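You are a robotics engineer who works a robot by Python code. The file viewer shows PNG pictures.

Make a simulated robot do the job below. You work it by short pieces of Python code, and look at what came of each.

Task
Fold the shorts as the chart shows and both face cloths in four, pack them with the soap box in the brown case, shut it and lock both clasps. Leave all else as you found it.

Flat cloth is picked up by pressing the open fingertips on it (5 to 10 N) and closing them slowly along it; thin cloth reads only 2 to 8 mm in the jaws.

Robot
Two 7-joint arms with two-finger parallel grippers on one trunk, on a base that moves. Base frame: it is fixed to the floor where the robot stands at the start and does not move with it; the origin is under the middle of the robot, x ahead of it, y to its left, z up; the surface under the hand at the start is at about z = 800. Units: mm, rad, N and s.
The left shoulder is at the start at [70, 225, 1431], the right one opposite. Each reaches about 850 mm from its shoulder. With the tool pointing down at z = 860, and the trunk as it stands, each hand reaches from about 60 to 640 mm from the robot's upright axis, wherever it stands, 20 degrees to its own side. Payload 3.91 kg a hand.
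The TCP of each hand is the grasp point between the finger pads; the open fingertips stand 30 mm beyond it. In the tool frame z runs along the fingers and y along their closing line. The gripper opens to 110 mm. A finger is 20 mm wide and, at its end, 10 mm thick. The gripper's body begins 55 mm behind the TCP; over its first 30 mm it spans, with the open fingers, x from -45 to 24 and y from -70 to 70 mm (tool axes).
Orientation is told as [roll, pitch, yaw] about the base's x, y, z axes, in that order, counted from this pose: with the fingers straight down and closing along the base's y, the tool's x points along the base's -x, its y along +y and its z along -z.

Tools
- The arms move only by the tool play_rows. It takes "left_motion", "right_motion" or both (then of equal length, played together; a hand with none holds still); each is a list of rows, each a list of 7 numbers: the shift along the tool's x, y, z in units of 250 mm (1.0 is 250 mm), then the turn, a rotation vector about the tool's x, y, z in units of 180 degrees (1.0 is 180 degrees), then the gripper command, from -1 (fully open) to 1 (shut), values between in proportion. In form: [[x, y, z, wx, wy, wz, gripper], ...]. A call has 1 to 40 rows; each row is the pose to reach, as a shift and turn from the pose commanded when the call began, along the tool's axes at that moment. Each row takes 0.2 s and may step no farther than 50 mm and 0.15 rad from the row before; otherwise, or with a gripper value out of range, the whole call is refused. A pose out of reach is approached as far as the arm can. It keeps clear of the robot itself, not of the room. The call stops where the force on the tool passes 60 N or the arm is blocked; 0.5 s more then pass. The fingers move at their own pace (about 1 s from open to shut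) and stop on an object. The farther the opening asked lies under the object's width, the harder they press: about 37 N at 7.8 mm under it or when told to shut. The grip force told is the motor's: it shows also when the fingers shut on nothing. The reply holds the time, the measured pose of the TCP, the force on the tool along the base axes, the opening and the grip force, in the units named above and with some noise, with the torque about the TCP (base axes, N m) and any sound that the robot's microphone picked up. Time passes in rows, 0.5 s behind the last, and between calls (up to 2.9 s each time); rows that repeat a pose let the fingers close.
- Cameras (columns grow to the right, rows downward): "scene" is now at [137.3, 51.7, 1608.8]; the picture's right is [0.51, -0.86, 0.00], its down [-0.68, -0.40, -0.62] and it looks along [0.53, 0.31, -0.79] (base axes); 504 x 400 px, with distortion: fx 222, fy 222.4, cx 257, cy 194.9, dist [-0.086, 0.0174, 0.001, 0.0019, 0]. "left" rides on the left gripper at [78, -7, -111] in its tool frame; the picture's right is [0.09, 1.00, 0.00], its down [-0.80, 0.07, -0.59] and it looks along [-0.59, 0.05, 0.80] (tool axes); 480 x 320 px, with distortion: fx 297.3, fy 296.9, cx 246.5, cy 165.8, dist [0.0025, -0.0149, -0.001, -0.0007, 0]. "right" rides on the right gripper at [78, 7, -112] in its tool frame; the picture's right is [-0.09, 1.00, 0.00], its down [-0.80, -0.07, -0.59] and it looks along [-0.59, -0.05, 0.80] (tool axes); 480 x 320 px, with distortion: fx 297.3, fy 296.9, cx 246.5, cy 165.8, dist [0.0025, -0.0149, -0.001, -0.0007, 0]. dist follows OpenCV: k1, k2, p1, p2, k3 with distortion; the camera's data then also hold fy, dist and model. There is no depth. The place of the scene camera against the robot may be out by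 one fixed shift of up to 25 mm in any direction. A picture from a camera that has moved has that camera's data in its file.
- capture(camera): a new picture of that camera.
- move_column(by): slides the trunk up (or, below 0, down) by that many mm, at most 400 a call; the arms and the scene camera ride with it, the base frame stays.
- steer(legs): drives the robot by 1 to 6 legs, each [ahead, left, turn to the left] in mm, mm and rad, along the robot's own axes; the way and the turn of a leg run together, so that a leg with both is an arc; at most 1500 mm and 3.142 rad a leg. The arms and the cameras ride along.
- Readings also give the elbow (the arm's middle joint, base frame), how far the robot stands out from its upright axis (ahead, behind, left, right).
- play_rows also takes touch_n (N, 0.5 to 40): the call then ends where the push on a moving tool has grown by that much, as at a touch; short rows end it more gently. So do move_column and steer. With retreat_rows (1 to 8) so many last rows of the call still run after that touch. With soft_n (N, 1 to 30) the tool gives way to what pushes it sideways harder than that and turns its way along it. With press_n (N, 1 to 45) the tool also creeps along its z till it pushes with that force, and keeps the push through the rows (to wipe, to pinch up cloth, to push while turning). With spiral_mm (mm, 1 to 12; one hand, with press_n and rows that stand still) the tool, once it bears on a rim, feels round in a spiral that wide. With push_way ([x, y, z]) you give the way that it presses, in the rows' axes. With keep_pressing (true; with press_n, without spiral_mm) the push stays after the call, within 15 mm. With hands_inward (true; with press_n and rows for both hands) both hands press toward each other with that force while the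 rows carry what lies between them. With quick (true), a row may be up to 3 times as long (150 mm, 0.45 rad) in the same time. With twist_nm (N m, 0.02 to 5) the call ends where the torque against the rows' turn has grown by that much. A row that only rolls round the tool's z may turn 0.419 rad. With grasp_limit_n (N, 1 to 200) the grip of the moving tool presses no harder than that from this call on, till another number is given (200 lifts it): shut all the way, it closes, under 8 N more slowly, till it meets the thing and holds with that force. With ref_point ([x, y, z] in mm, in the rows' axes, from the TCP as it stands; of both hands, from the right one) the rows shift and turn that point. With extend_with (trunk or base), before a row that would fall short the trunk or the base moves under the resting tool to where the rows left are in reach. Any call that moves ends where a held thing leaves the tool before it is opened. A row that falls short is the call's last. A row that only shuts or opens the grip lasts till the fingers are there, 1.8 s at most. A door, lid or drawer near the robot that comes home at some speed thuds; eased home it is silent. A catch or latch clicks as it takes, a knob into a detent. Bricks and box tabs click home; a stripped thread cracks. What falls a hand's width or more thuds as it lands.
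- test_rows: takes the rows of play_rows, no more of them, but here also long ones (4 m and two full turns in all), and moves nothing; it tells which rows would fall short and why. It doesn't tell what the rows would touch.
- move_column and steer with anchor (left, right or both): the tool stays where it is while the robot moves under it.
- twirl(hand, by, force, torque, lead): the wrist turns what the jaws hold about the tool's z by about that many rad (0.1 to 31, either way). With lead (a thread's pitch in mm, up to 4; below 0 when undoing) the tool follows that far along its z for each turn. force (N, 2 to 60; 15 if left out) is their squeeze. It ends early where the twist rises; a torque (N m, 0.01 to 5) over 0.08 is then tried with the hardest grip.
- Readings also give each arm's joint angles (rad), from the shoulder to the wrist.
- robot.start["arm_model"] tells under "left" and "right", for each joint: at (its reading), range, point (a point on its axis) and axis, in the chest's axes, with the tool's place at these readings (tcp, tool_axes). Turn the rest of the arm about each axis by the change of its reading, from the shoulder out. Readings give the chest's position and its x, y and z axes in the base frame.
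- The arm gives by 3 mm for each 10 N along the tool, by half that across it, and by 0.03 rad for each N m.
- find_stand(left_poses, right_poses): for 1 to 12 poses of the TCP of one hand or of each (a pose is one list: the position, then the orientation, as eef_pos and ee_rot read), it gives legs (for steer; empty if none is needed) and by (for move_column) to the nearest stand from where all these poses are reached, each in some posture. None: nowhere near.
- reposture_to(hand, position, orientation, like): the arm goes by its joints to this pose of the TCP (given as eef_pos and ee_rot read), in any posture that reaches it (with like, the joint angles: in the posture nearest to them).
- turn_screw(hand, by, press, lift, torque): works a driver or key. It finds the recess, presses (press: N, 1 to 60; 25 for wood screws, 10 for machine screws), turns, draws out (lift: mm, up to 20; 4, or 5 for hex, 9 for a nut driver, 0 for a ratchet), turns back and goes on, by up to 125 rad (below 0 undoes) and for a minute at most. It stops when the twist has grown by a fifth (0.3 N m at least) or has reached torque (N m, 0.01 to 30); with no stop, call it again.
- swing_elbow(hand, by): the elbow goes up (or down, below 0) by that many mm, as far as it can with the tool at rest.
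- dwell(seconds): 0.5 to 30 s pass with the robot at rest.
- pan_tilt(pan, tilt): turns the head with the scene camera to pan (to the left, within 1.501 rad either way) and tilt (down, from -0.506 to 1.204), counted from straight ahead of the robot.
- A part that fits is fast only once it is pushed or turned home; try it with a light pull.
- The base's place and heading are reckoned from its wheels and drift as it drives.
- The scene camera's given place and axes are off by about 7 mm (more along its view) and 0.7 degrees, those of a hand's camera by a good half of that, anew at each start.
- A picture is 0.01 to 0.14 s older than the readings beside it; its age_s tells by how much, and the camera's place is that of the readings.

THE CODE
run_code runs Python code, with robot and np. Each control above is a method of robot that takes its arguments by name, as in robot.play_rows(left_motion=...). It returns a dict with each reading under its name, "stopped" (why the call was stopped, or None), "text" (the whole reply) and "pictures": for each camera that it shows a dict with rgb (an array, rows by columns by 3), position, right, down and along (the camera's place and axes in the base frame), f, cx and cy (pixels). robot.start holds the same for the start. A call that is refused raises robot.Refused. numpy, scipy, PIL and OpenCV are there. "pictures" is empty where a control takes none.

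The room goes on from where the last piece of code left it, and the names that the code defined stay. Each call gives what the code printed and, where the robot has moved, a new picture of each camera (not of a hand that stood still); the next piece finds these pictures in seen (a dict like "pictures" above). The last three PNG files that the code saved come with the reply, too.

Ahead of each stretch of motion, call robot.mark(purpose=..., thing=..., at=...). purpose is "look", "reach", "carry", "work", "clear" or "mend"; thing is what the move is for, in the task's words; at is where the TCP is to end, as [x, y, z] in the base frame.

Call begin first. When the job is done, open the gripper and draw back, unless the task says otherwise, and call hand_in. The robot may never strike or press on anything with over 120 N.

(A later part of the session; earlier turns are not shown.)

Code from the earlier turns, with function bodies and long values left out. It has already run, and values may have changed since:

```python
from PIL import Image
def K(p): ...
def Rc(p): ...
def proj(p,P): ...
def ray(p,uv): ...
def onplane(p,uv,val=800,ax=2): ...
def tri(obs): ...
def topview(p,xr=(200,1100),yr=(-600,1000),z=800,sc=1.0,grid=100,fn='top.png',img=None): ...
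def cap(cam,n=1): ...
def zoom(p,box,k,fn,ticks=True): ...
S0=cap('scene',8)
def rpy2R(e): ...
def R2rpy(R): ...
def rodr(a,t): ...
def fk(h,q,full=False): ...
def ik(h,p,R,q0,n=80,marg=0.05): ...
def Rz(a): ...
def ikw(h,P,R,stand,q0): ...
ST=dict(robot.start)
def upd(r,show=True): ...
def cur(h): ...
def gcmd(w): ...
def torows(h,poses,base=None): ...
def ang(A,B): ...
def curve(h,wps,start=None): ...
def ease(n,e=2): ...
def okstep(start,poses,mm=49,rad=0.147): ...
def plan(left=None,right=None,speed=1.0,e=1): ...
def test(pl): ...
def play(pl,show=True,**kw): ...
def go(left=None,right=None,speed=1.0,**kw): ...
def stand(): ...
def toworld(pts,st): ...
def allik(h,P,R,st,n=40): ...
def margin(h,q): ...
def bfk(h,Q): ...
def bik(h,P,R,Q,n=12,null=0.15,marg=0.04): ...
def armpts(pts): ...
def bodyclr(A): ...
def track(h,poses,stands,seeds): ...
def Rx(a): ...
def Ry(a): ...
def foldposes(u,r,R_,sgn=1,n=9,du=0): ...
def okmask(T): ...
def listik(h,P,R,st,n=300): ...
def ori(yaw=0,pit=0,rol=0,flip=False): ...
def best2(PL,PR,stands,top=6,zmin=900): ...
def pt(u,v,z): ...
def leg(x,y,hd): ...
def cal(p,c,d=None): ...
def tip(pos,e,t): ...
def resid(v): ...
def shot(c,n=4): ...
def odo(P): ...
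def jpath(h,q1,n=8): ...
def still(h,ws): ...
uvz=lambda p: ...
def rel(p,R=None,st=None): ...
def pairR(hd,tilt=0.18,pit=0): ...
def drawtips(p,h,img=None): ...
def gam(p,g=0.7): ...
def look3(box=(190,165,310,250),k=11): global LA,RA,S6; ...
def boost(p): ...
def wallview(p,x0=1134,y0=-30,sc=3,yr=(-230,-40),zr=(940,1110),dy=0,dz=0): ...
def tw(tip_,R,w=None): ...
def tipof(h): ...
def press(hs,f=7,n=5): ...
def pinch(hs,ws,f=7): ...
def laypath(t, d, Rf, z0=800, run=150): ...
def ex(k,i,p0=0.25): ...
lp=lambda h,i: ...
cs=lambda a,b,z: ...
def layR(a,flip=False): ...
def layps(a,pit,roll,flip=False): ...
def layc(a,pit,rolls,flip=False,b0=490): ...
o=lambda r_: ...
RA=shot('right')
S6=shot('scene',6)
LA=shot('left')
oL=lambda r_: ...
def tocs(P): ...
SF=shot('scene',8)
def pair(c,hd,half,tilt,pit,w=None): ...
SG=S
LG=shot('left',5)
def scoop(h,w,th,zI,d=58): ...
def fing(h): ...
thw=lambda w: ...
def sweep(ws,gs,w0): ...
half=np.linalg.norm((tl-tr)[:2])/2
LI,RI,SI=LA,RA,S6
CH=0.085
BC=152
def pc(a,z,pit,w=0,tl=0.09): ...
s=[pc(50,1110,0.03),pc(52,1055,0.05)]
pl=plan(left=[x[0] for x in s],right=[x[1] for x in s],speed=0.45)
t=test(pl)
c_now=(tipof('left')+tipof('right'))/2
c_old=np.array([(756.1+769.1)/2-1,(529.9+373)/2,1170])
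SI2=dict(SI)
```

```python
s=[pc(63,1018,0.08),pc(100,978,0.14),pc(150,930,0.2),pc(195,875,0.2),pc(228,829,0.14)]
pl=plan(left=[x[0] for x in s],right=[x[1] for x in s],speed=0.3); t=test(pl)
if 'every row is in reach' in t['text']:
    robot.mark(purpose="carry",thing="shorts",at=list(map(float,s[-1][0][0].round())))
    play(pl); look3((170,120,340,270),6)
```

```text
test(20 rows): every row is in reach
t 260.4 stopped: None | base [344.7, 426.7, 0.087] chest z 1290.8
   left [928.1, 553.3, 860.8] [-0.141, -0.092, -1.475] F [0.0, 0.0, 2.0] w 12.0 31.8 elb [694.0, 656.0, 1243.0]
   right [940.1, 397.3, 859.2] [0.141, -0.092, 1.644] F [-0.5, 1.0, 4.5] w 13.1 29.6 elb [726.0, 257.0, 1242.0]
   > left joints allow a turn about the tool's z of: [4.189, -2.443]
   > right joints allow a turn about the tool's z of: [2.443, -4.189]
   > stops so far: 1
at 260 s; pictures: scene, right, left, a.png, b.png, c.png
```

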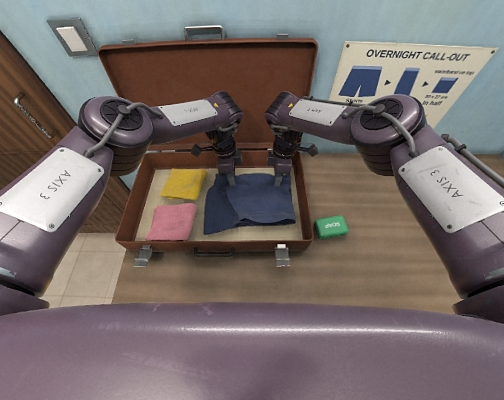

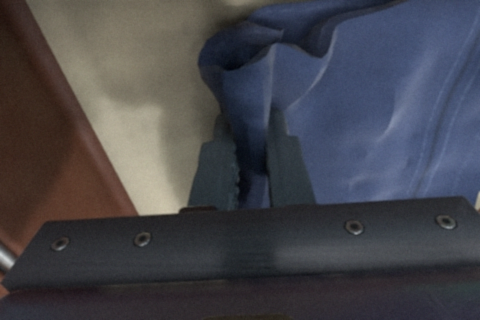

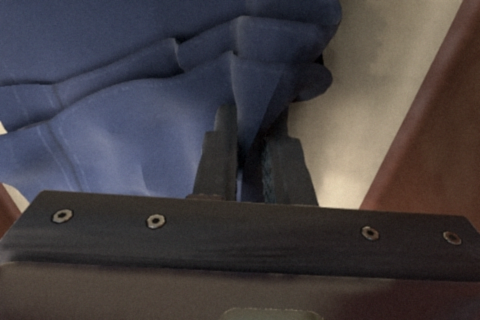

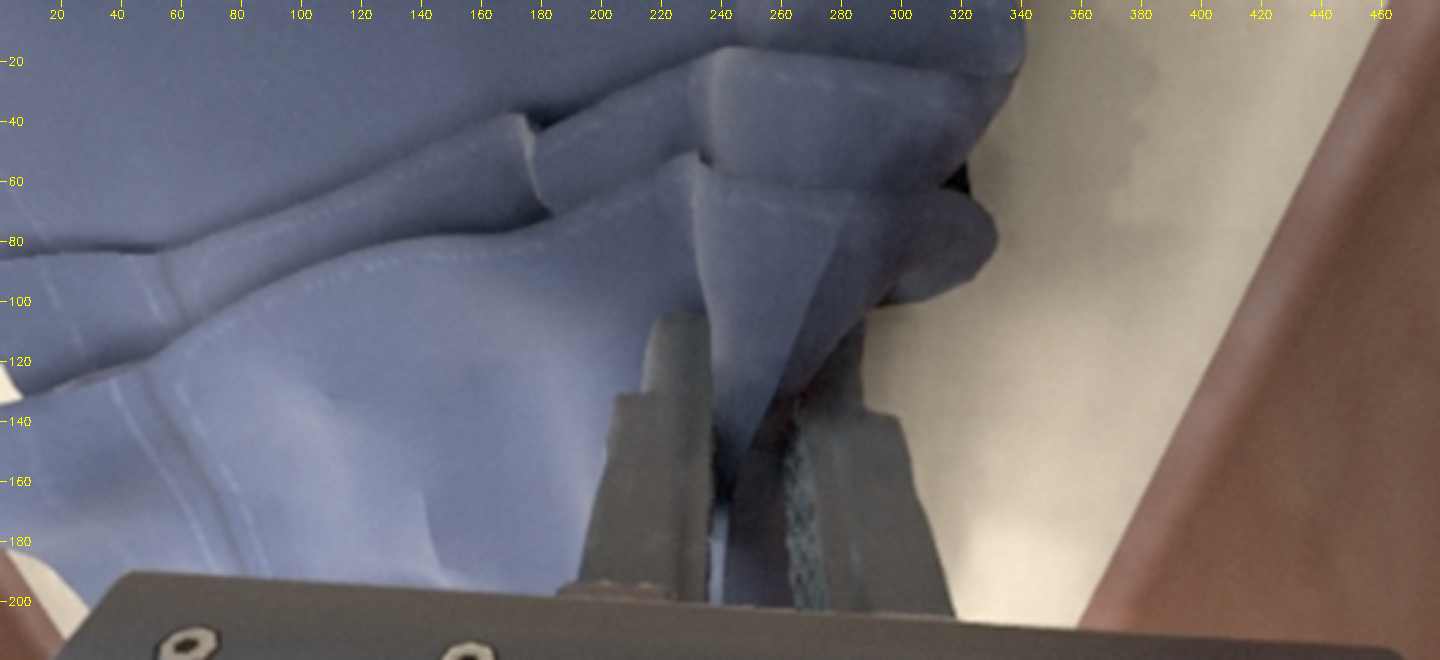

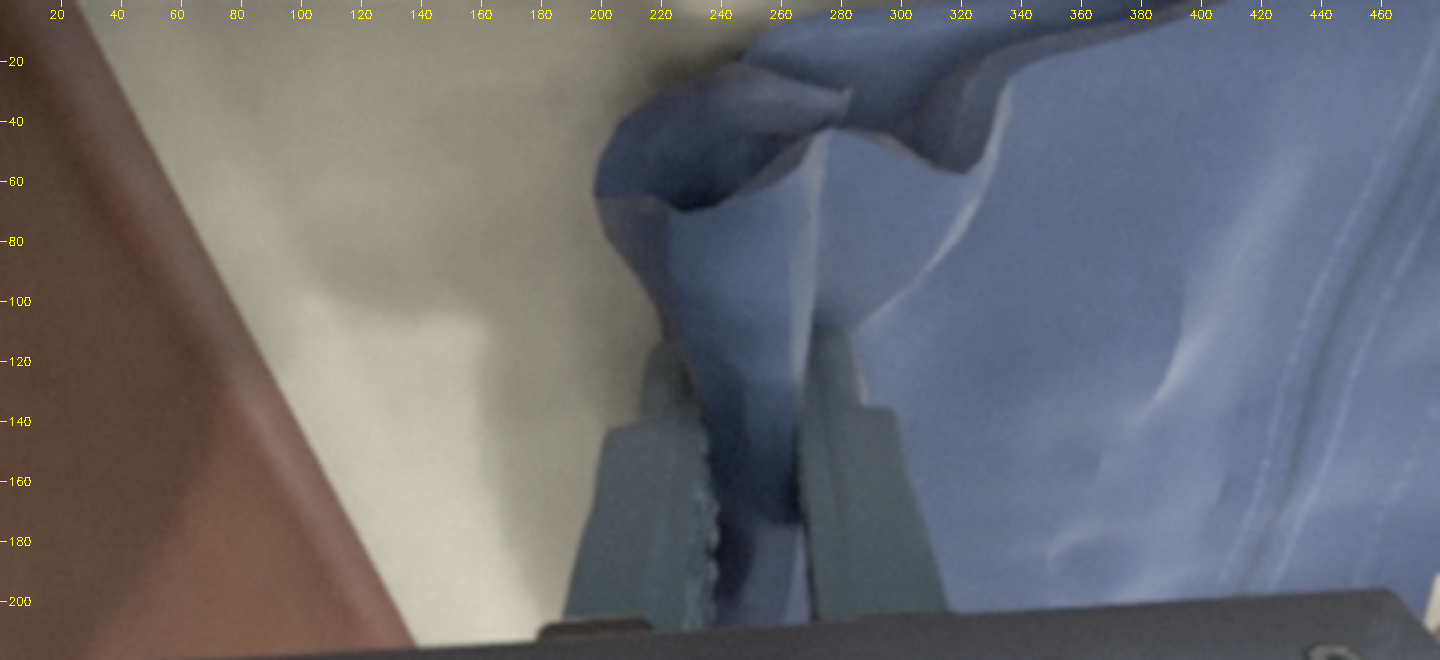

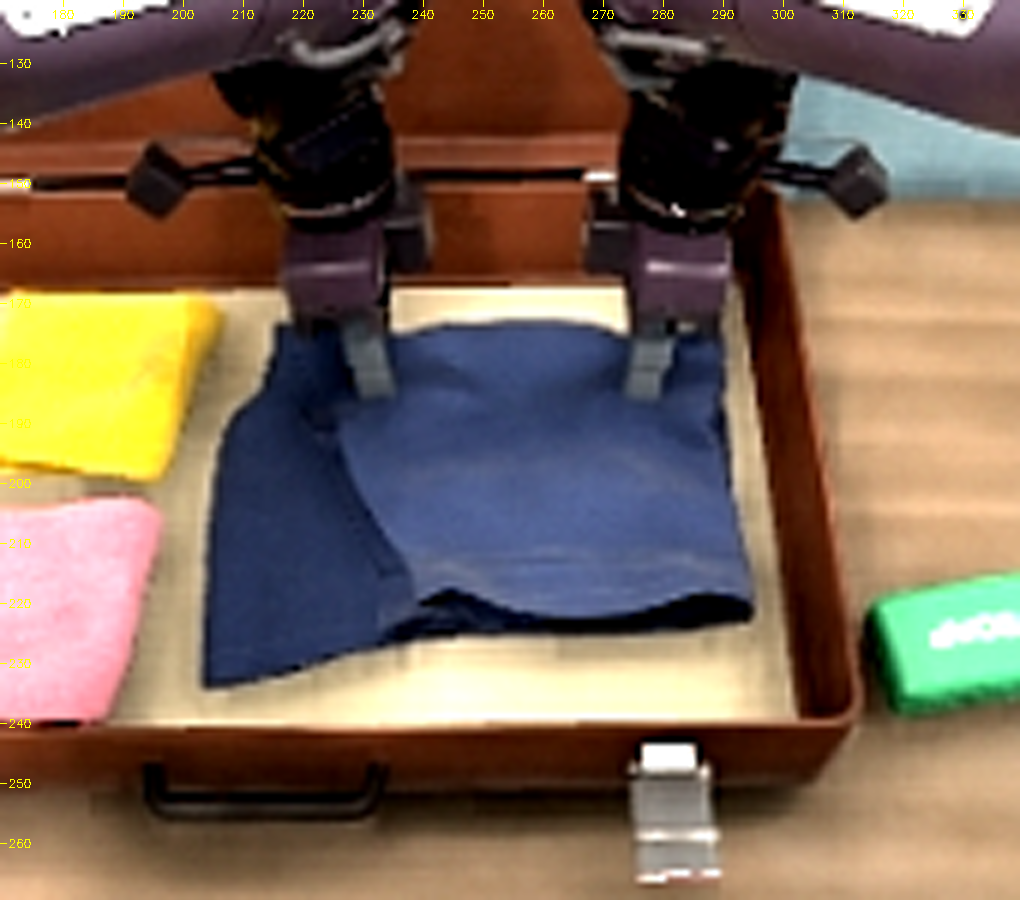

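```python
S=shot('scene',12)
print('hem',tocs(onplane(S,[(203.5,234),(220,231),(235,226),(250,225),(270,225),(293,223)],807)).tolist())
print('waist',tocs(onplane(S,[(240,219),(260,222),(275,221),(294,220)],832)).tolist())
print('nose',tocs(onplane(S,[(216,174),(245,174),(260,173),(289,176)],838)).tolist())
im=np.clip((S['rgb'].astype(float)-15)*2.6,0,255).astype(np.uint8); zoom(im,(195,165,305,245),11,'a.png')
L_=shot('left',4); R_=shot('right',4)
print('left cam nose',tocs(onplane(L_,[(341,10),(332,80),(240,16),(176,38)],825)).tolist())
print('right cam nose',tocs(onplane(R_,[(198,62),(247,22),(283,30),(322,57)],825)).tolist())
print('right cam waist',tocs(onplane(R_,[(470,195),(455,100)],830)).tolist(),'left',tocs(onplane(L_,[(5,130),(25,200)],830)).tolist())
```

```text
hem [[51.0, 313.0, 807.0], [61.0, 261.0, 807.0], [78.0, 215.0, 807.0], [81.0, 167.0, 807.0], [81.0, 103.0, 807.0], [87.0, 29.0, 807.0]]
waist [[91.0, 197.0, 832.0], [80.0, 135.0, 832.0], [83.0, 89.0, 832.0], [86.0, 30.0, 832.0]]
nose [[263.0, 288.0, 838.0], [262.0, 186.0, 838.0], [266.0, 134.0, 838.0], [252.0, 33.0, 838.0]]
left cam nose [[260.0, 285.0, 825.0], [265.0, 255.0, 825.0], [219.0, 277.0, 825.0], [189.0, 263.0, 825.0]]
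right cam nose [[249.0, 39.0, 825.0], [225.0, 25.0, 825.0], [210.0, 30.0, 825.0], [190.0, 45.0, 825.0]]
right cam waist [[63.0, 169.0, 830.0], [112.0, 78.0, 830.0]] left [[74.0, 191.0, 830.0], [57.0, 119.0, 830.0]]
at 260 s; pictures: a.png
```

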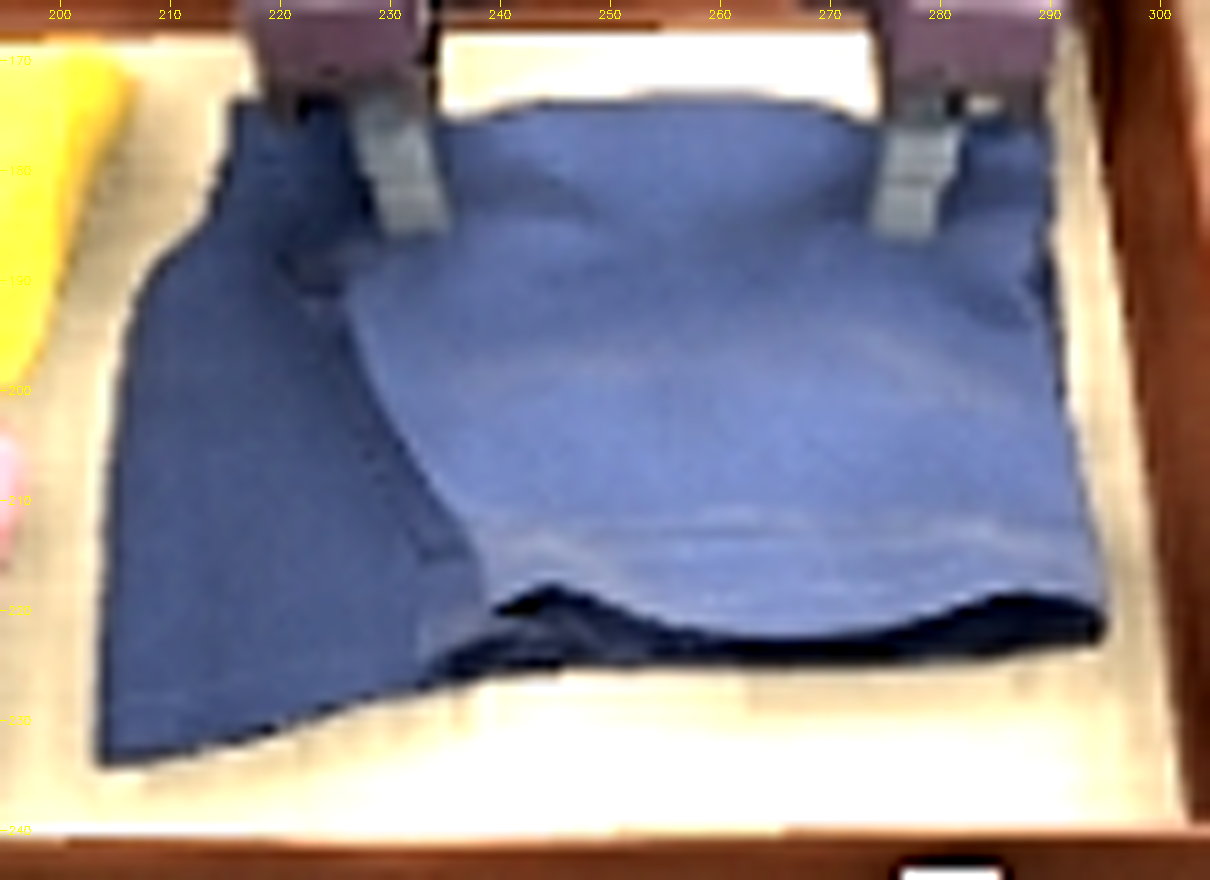

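```python
s=[pc(238,838,0.08),pc(258,836,-0.03)]
pl=plan(left=[x[0] for x in s],right=[x[1] for x in s],speed=0.22); t=test(pl)
if 'every row is in reach' in t['text']:
    robot.mark(purpose="carry",thing="shorts",at=list(map(float,s[-1][0][0].round())))
    play(pl); look3((190,130,320,250),8)
```

```text
test(6 rows): every row is in reach
t 262.1 stopped: None | base [344.6, 426.7, 0.087] chest z 1290.7
   left [948.6, 555.6, 864.7] [0.03, -0.091, -1.484] F [-1.6, -0.4, 0.4] w 12.0 30.8 elb [693.0, 690.0, 1255.0]
   right [962.1, 397.7, 865.0] [-0.024, -0.093, 1.656] F [-0.8, 1.9, 1.0] w 13.1 29.8 elb [732.0, 225.0, 1254.9]
   > left joints allow a turn about the tool's z of: [4.189, -4.712]
   > right joints allow a turn about the tool's z of: [4.712, -4.189]
   > stops so far: 1
at 262 s; pictures: scene, right, left, a.png, b.png, c.png
```

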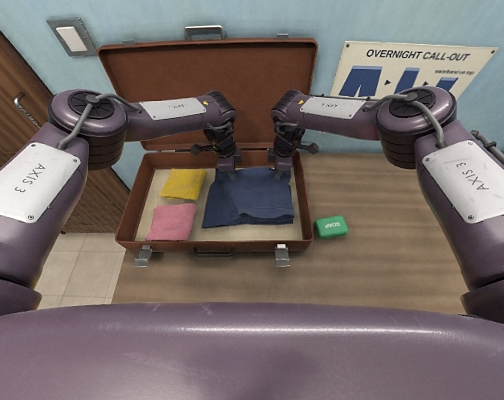

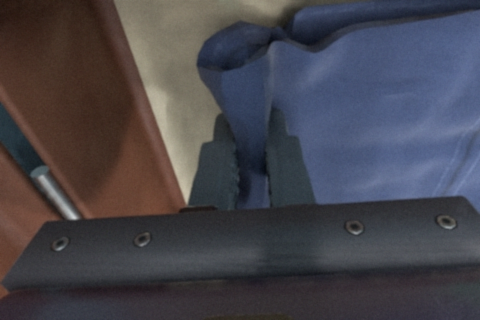

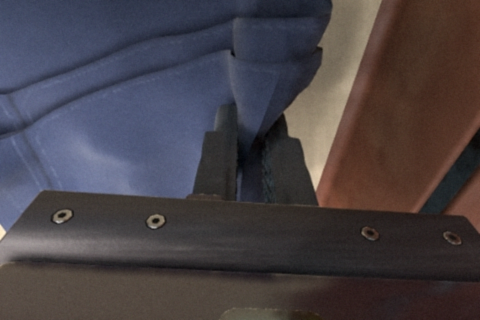

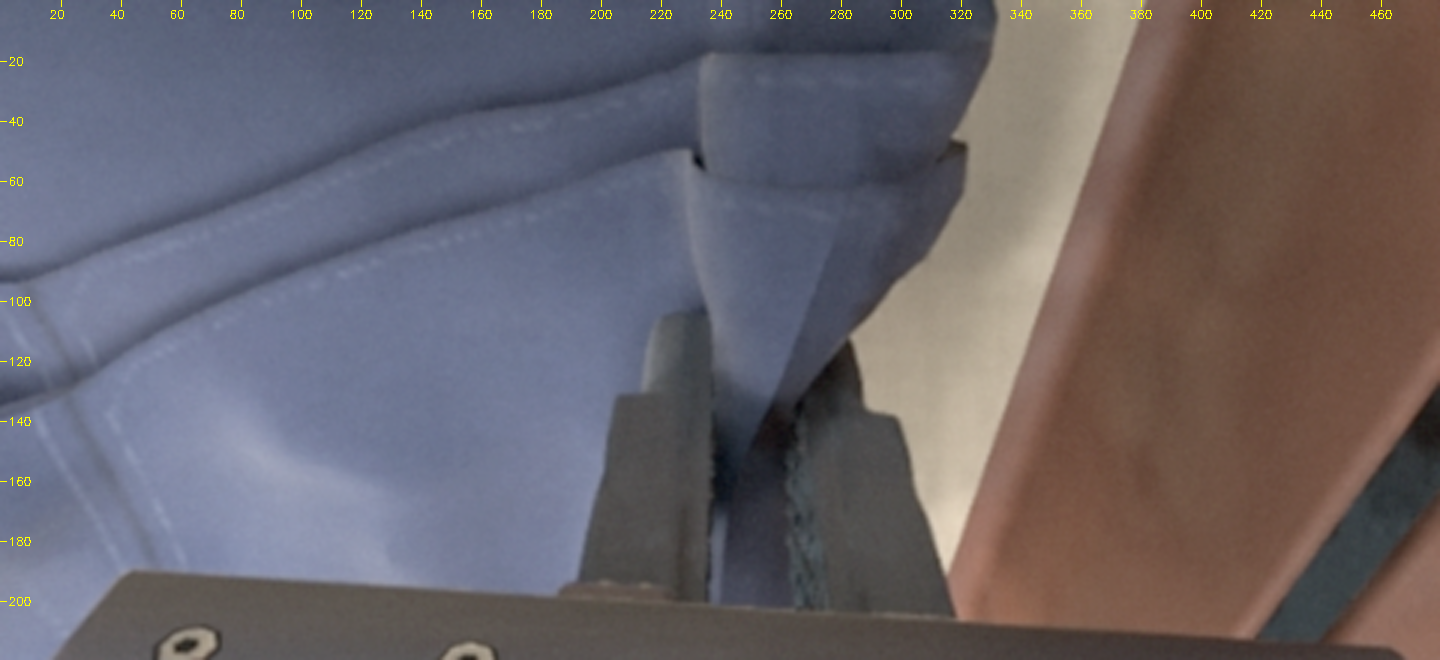

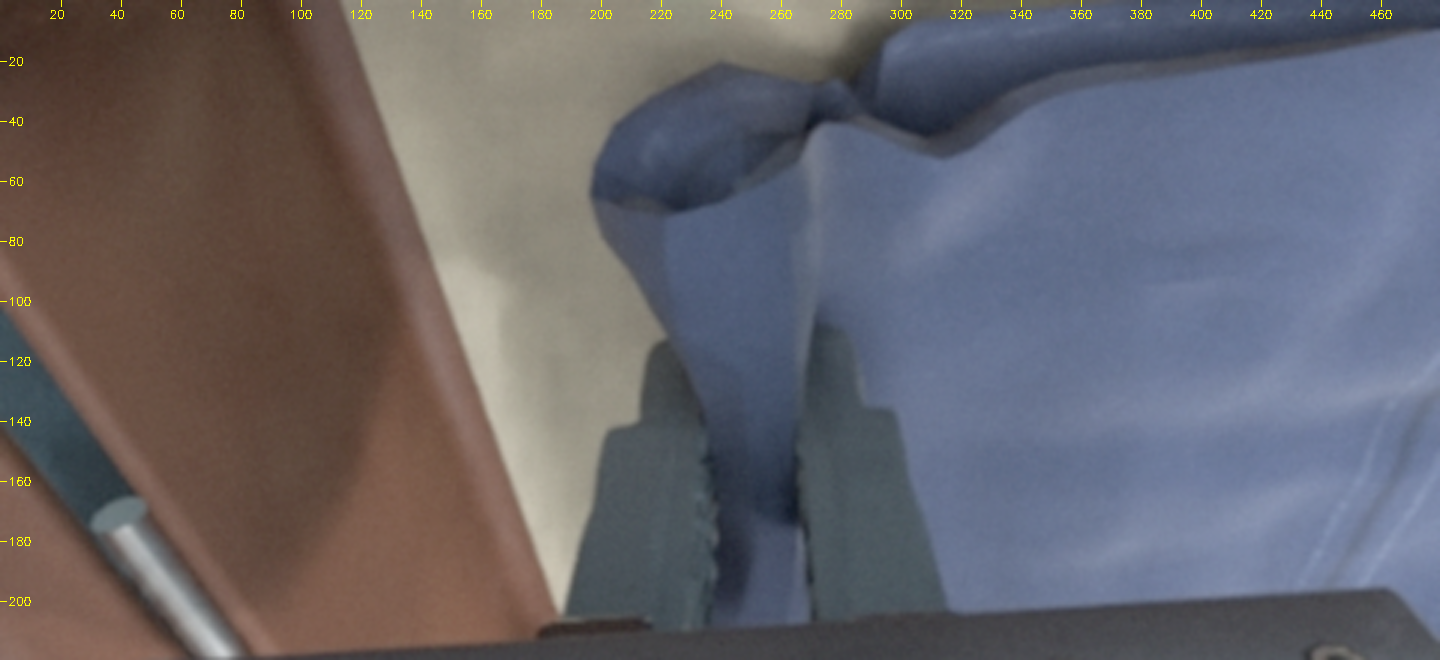

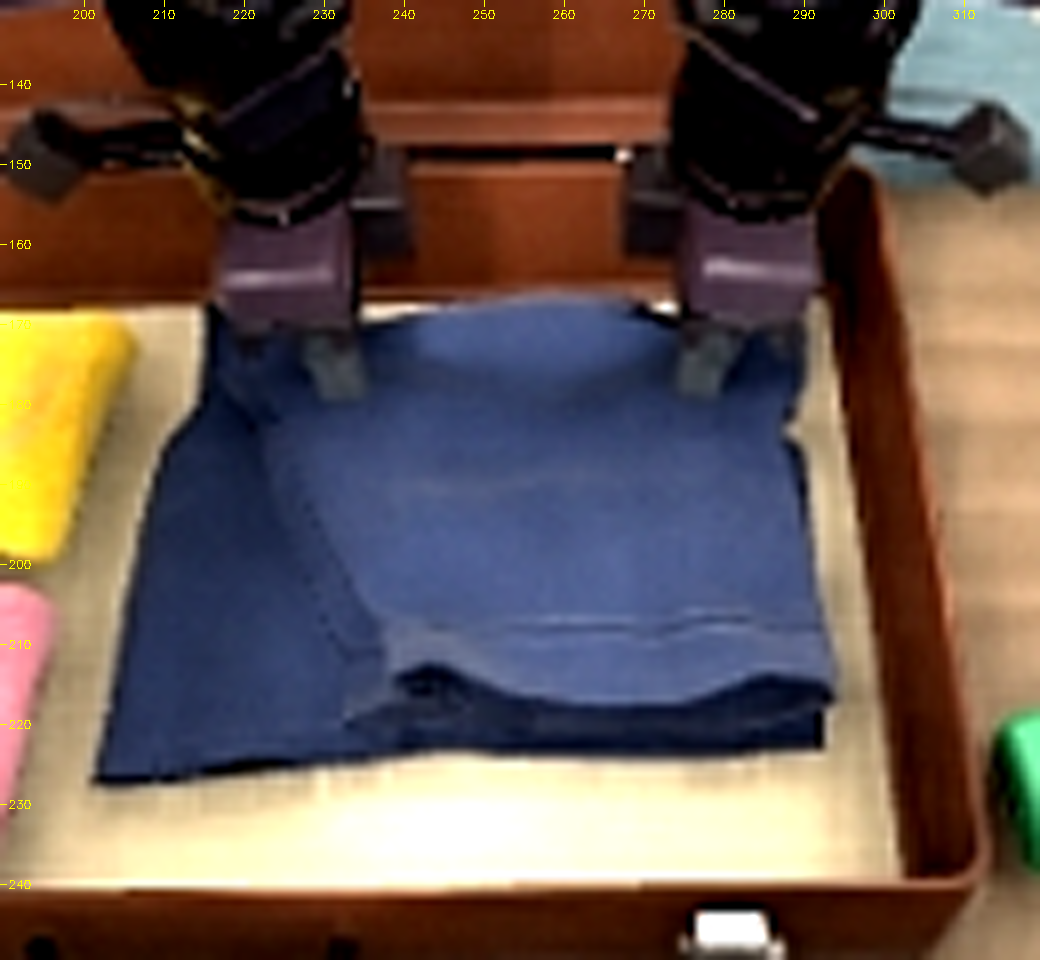

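```python
robot.mark(purpose="clear",thing="shorts",at=list(map(float,pc(225,930,-0.05)[0][0].round())))
seq=[pc(258,836,-0.04,28),pc(263,835,-0.06,42),pc(268,835,-0.09,52),pc(270,835,-0.1,52),pc(270,835,-0.1,52)]
pl={'left':[x[0] for x in seq],'right':[x[1] for x in seq]}
play(pl,show=False)
s=[pc(266,875,-0.1,52),pc(225,935,-0.05,52)]
pl=plan(left=[x[0] for x in s],right=[x[1] for x in s],speed=0.45); t=test(pl)
if 'every row is in reach' in t['text']:
    play(pl); look3((190,130,320,250),8)
```

```text
test(6 rows): every row is in reach
t 265.8 stopped: None | base [344.6, 426.7, 0.087] chest z 1290.1
   left [917.0, 554.2, 964.5] [0.056, -0.093, -1.487] F [0.7, 1.0, -1.8] w 51.8 0.1 elb [680.0, 749.0, 1323.0]
   right [930.5, 394.6, 965.2] [-0.051, -0.094, 1.658] F [-0.1, 0.6, 0.5] w 52.3 0.1 elb [730.0, 164.0, 1325.0]
   > left joints allow a turn about the tool's z of: [4.363, -2.269]
   > right joints allow a turn about the tool's z of: [2.269, -4.363]
   > stops so far: 1
at 266 s; pictures: scene, right, left, a.png, b.png, c.png
```

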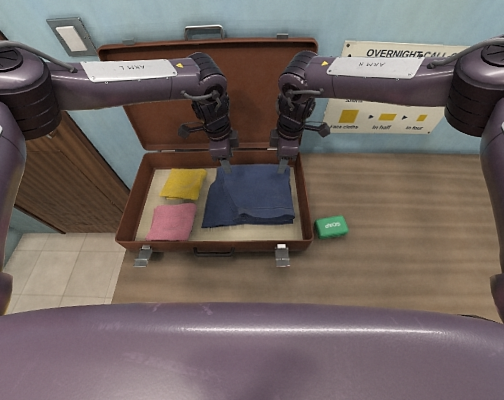

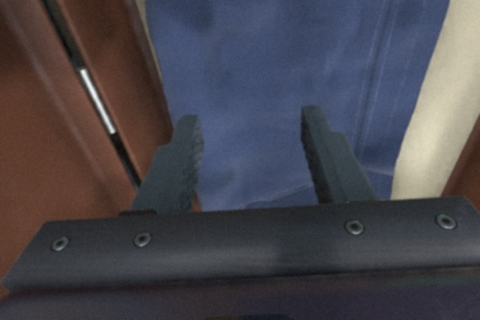

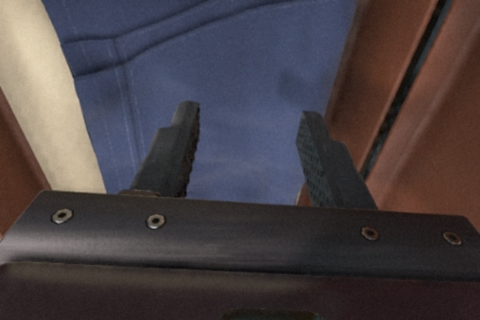

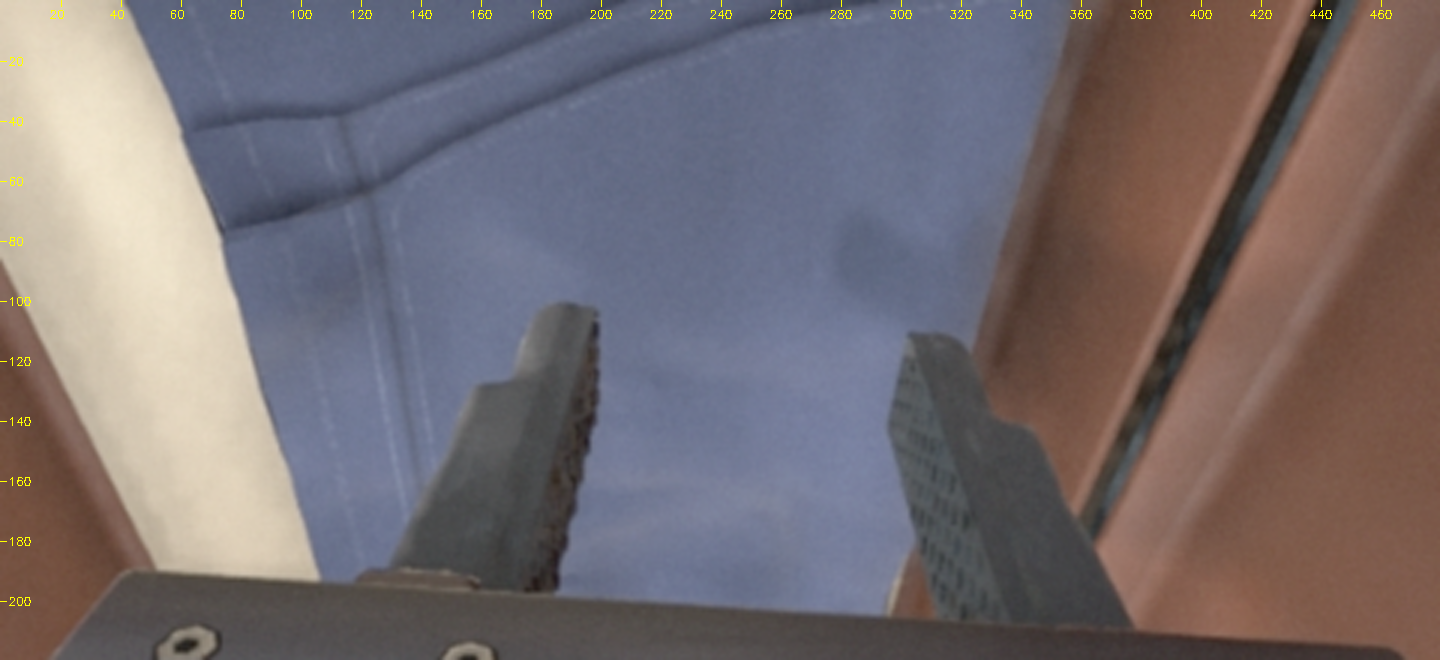

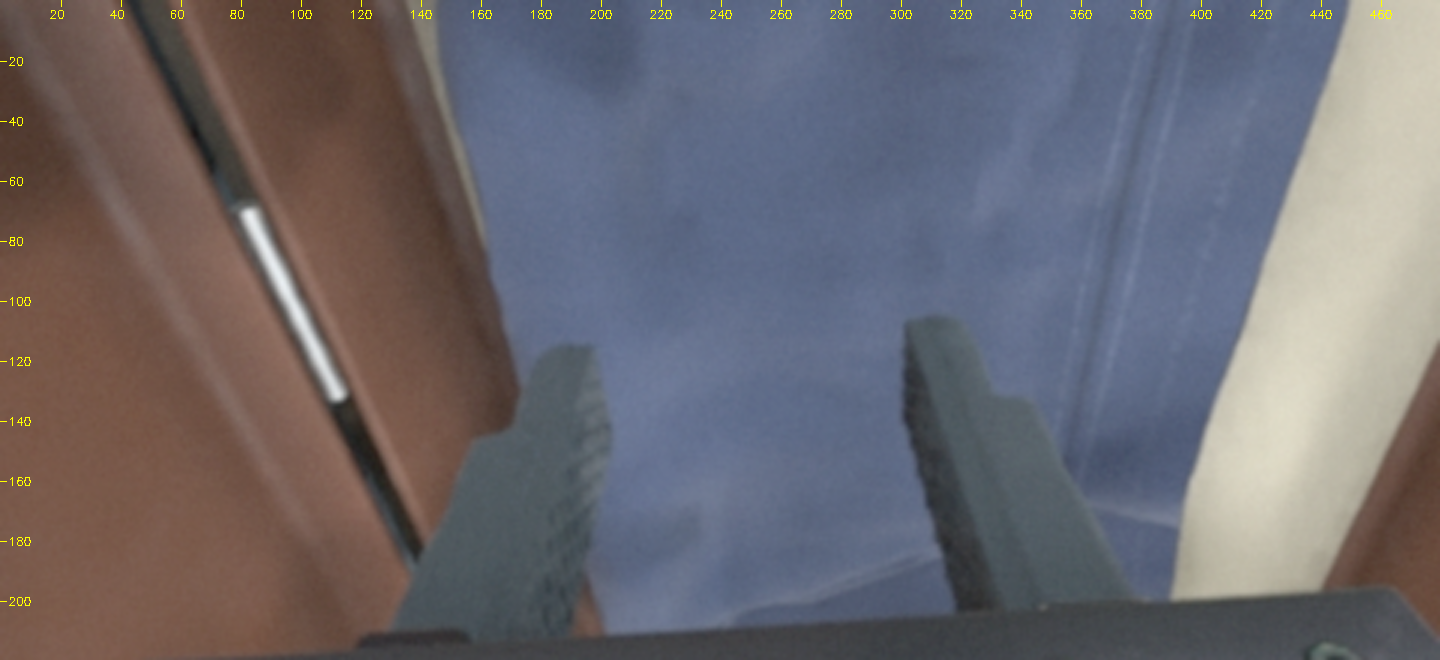

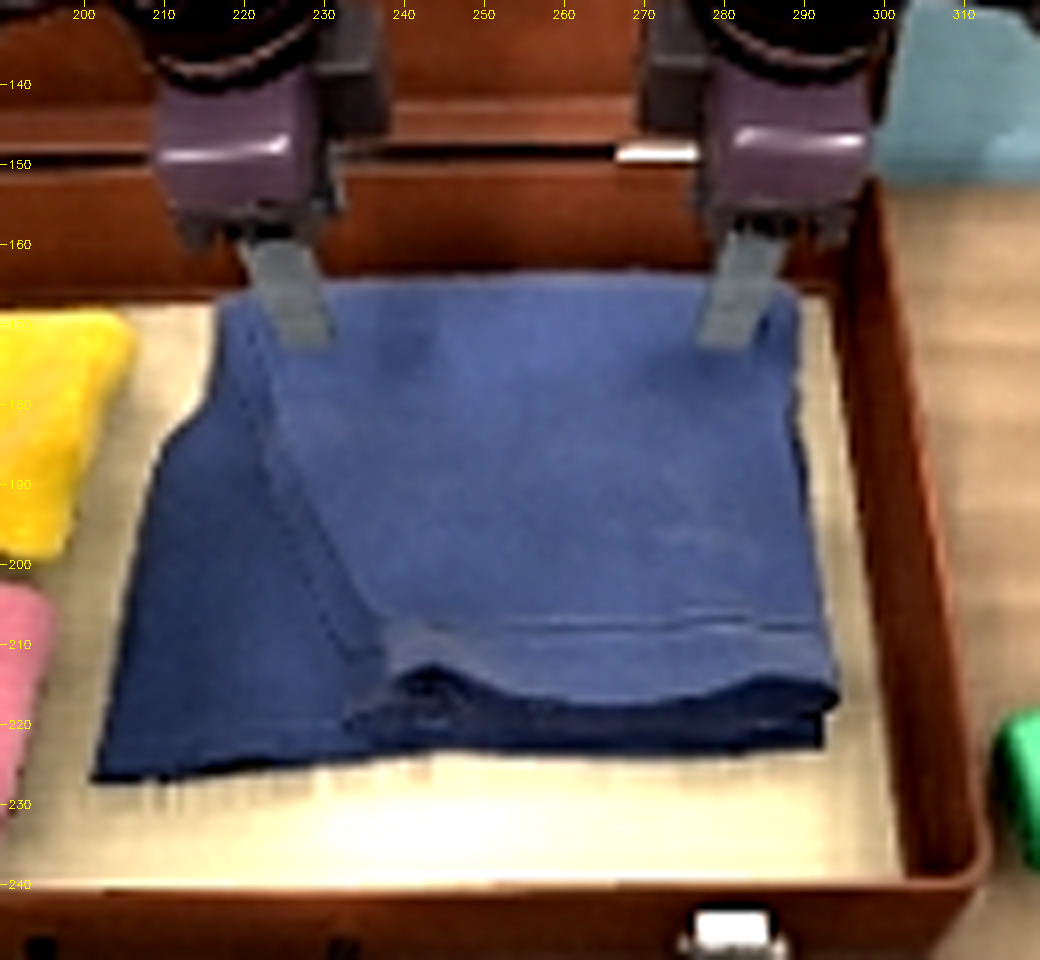

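```python
LJ,RJ,SJ=LA,RA,S6
topview(LJ,(690,1060),(290,680),z=822,sc=2.4,grid=50,fn='a.png',img=gam(LJ))
topview(SJ,(690,1060),(290,680),z=815,sc=2.4,grid=50,fn='b.png',img=np.clip((SJ['rgb'].astype(float)-15)*2.2,0,255).astype(np.uint8))
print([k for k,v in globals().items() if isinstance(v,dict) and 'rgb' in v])
p0=robot.start['pictures']['scene']
topview(cal(p0,'scene'),(380,1100),(-450,450),z=803,sc=1.1,grid=50,fn='c.png')
```

```text
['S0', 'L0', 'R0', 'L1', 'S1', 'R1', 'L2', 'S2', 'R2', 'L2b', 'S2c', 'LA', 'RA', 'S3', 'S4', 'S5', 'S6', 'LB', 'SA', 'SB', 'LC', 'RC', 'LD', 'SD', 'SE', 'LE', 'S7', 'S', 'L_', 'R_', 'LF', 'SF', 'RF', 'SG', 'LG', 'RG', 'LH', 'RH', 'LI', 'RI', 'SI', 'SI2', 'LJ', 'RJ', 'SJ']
at 266 s; pictures: a.png, b.png, c.png
```

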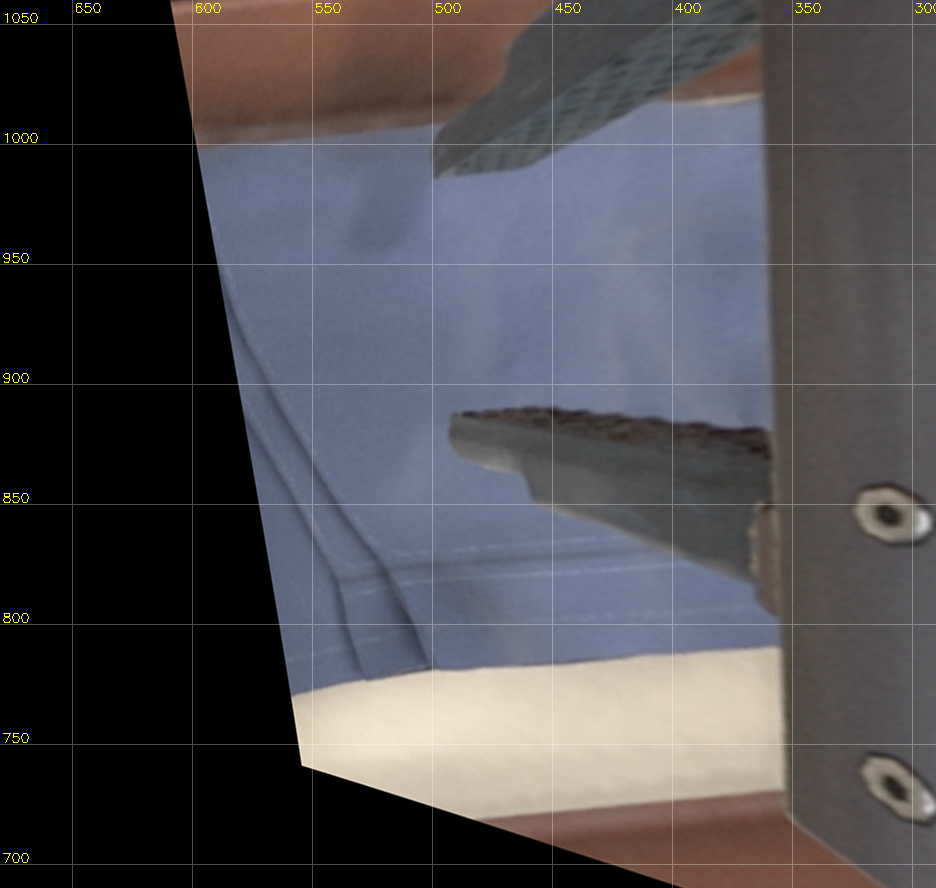

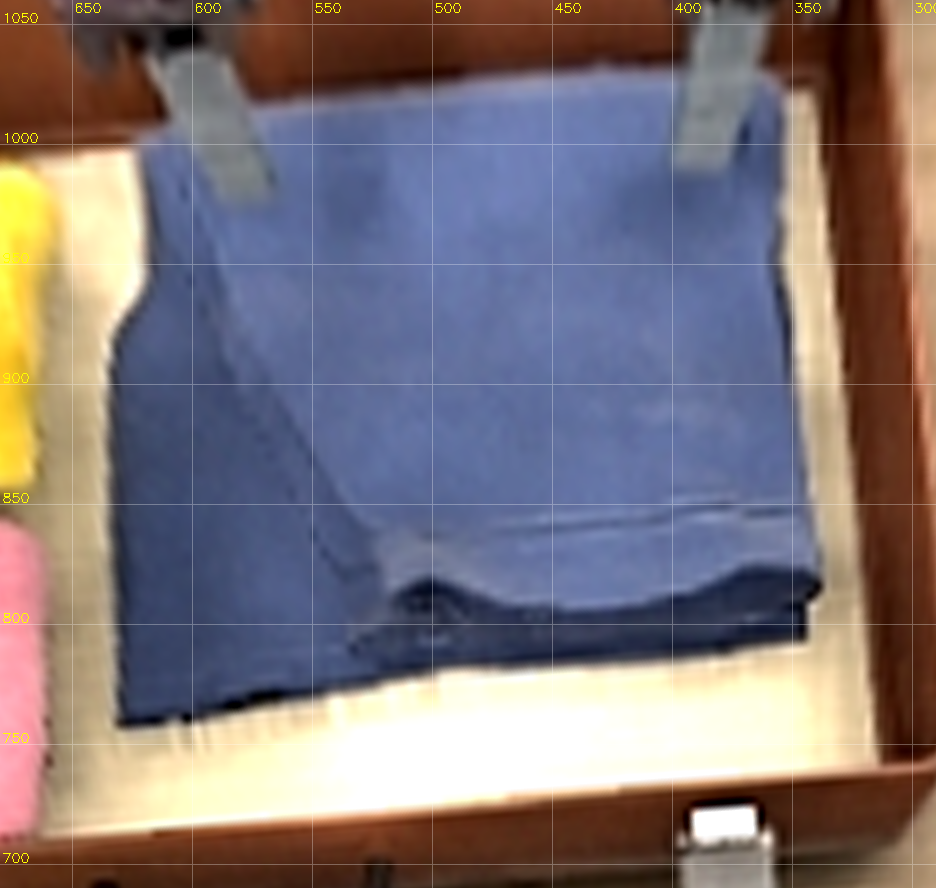

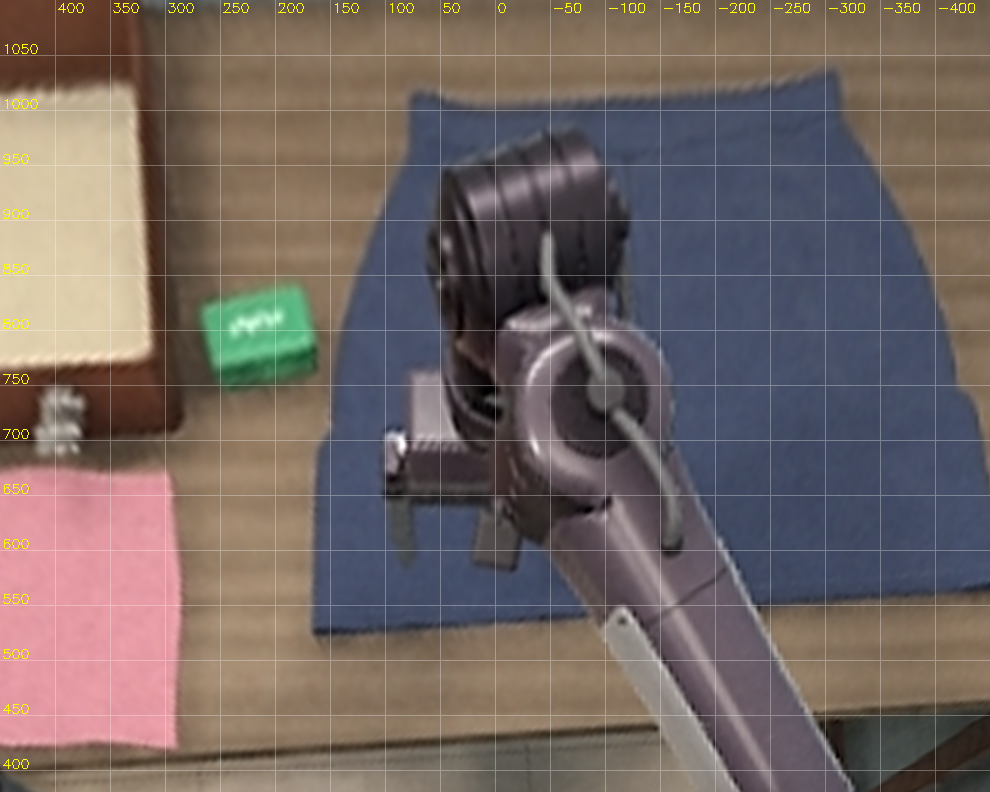

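```python
def enh(p,g=1.3): return np.clip((p['rgb'].astype(float)-10)*g,0,255).astype(np.uint8)
zoom(enh(SF),(195,12,275,52),12,'a1.png'); zoom(enh(SJ),(165,15,245,55),12,'a2.png'); zoom(enh(SG),(5,20,85,60),12,'a3.png')
Image.fromarray(np.vstack([np.array(Image.open(f'a{i}.png')) for i in (1,2,3)])).save('a.png')
zoom(enh(SJ),(85,20,335,170),4,'b.png')
print(ST['trunk travel left (down, up)'],ST['stands out'])
for n in ['S0','S1','S2','S3','SA','SB','SD','SE','SF','SG','SJ']:
    print(n,np.round(globals()[n]['position']),proj(globals()[n],np.array([1116,602,1232.])).round())
```

```text
[-786.0, 154.0] [630.0, 260.0, 380.0, 370.0]
S0 [ 137.   52. 1609.] [261.  53.]
S1 [ 138.   51. 1608.] [261.  53.]
S2 [ 482.  -84. 1468.] [-100.  107.]
S3 [ 476.  -96. 1464.] [-103.  108.]
SA [ 314.  -42. 1457.] [78. 12.]
SB [ 280.  518. 1457.] [249.   2.]
SD [ 215.  638. 1457.] [289.  -4.]
SE [ 212.  639. 1458.] [289.  -3.]
SF [ 475.  479. 1457.] [235.  26.]
SG [ 487.  -20. 1457.] [50. 35.]
SJ [ 490.  426. 1456.] [208.  28.]
at 266 s; pictures: a3.png, a.png, b.png
```

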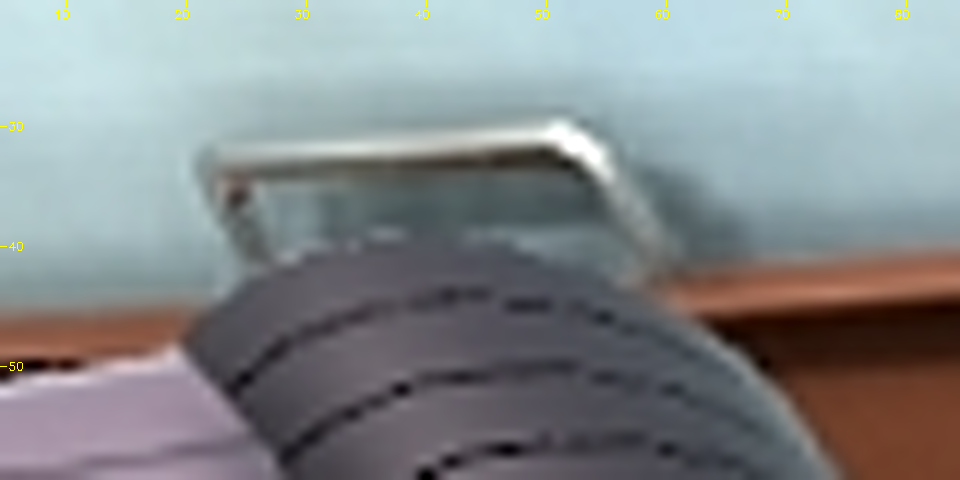

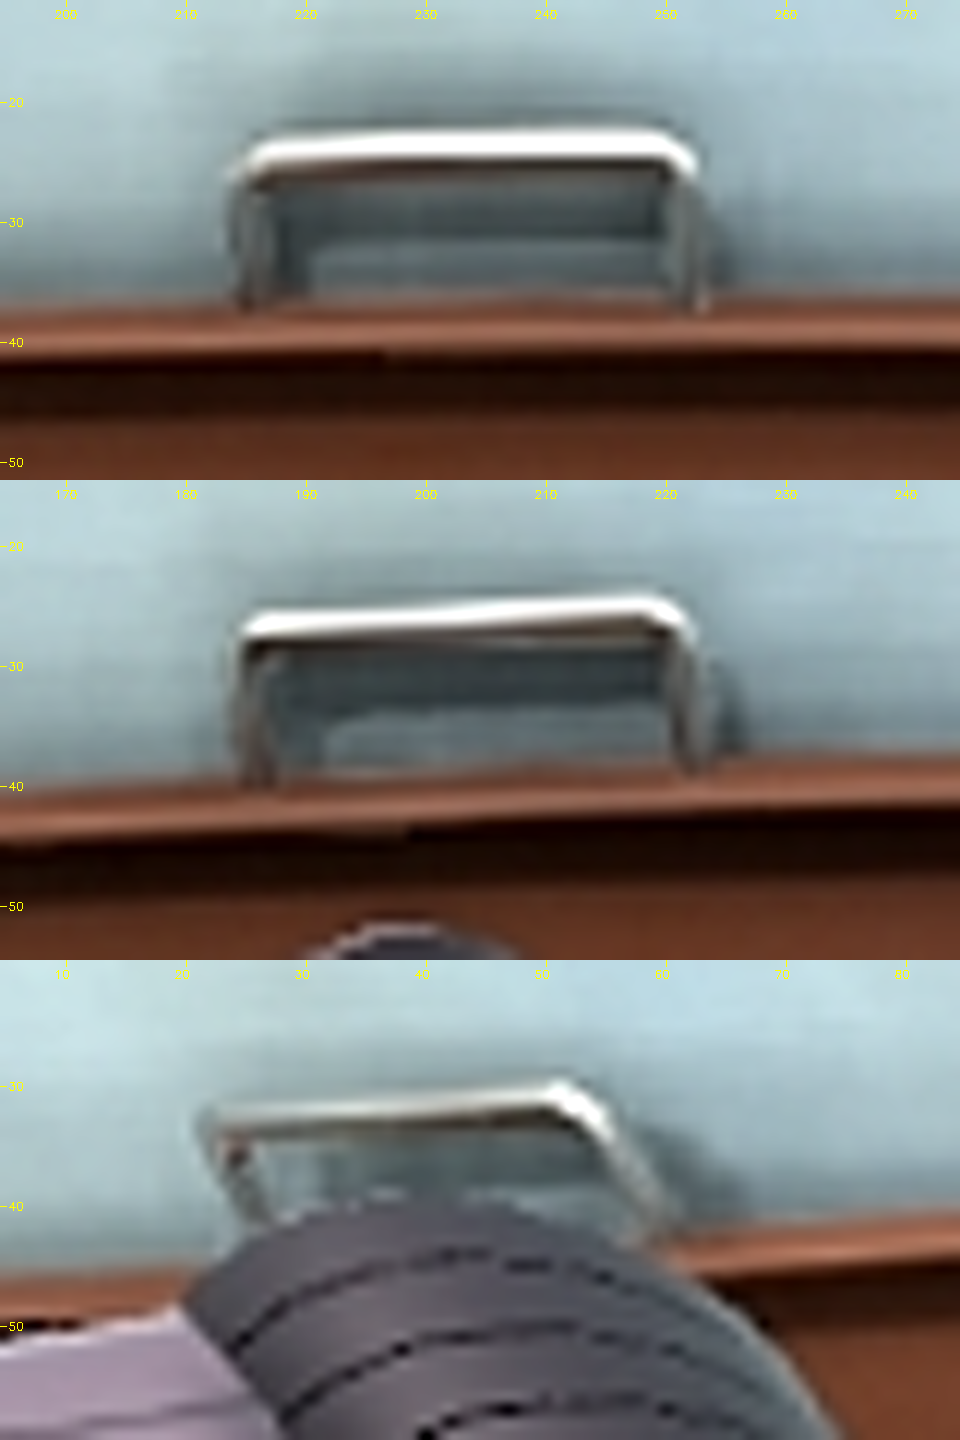

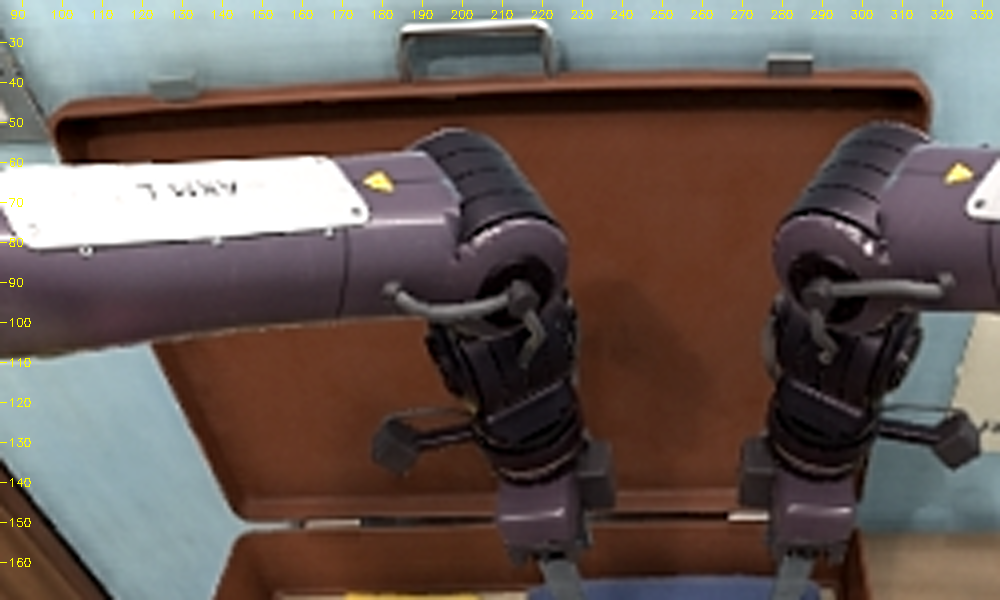

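```python
for nm,obs in (('L bend',[(SF,(216,25)),(SJ,(186,27.5)),(SG,(22.5,33.5))]),('R bend',[(SF,(251,24.5)),(SJ,(220.5,26)),(SG,(52.5,31.5))])):
    X,e=tri(obs); print(nm,X,tocs(X),e)
# hinge barrel (right one) from hand cameras
print('hinge R end', tri([(RJ,(82,69)),(LI,(411,126))]), tri([(RJ,(113,132)),(LI,(426,99))]),tri([(RJ,(82,69)),(RI,(23,15))]),tri([(RJ,(113,132)),(RI,(44,54))]))
X1=tri([(RJ,(82,69)),(LI,(411,126)),(RI,(23,15))]);X2=tri([(RJ,(113,132)),(LI,(426,99)),(RI,(44,54))]); print(X1,tocs(X1[0]),X2,tocs(X2[0]))
zoom(enh(S0),(235,35,295,75),14,'a.png')
topview(LG,(720,850),(150,320),z=836,sc=5,grid=10,fn='b.png')
topview(SJ,(720,850),(150,320),z=836,sc=5,grid=10,fn='c.png')
```

```text
L bend [1078.   643.2 1248.2] [[ 391.  308. 1248.]] [[-0.6, -0.3], [0.6, -0.7], [0.4, 1.0]]
R bend [1084.8  559.7 1248. ] [[ 391.  224. 1248.]] [[-0.9, -0.4], [1.0, -0.7], [0.3, 1.0]]
hinge R end (array([1041.9,  388.2,  886.4]), [[0.3, -0.0], [0.1, 0.0]]) (array([1037.2,  438. ,  886.8]), [[-0.2, 0.1], [-0.0, -0.0]]) (array([1047.6,  392. ,  878.5]), [[-0.6, 0.2], [0.3, -0.1]]) (array([1040.4,  441.6,  882.2]), [[-0.6, 0.2], [0.3, -0.1]])
(array([1041.8,  388.8,  887.1]), [[0.3, 1.3], [0.4, 0.0], [0.1, -1.0]]) [[334.  57. 887.]] (array([1037.1,  438.6,  887.4]), [[-0.1, 1.2], [0.3, -0.2], [0.0, -0.9]]) [[334. 107. 887.]]
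at 266 s; pictures: a.png, b.png, c.png
```

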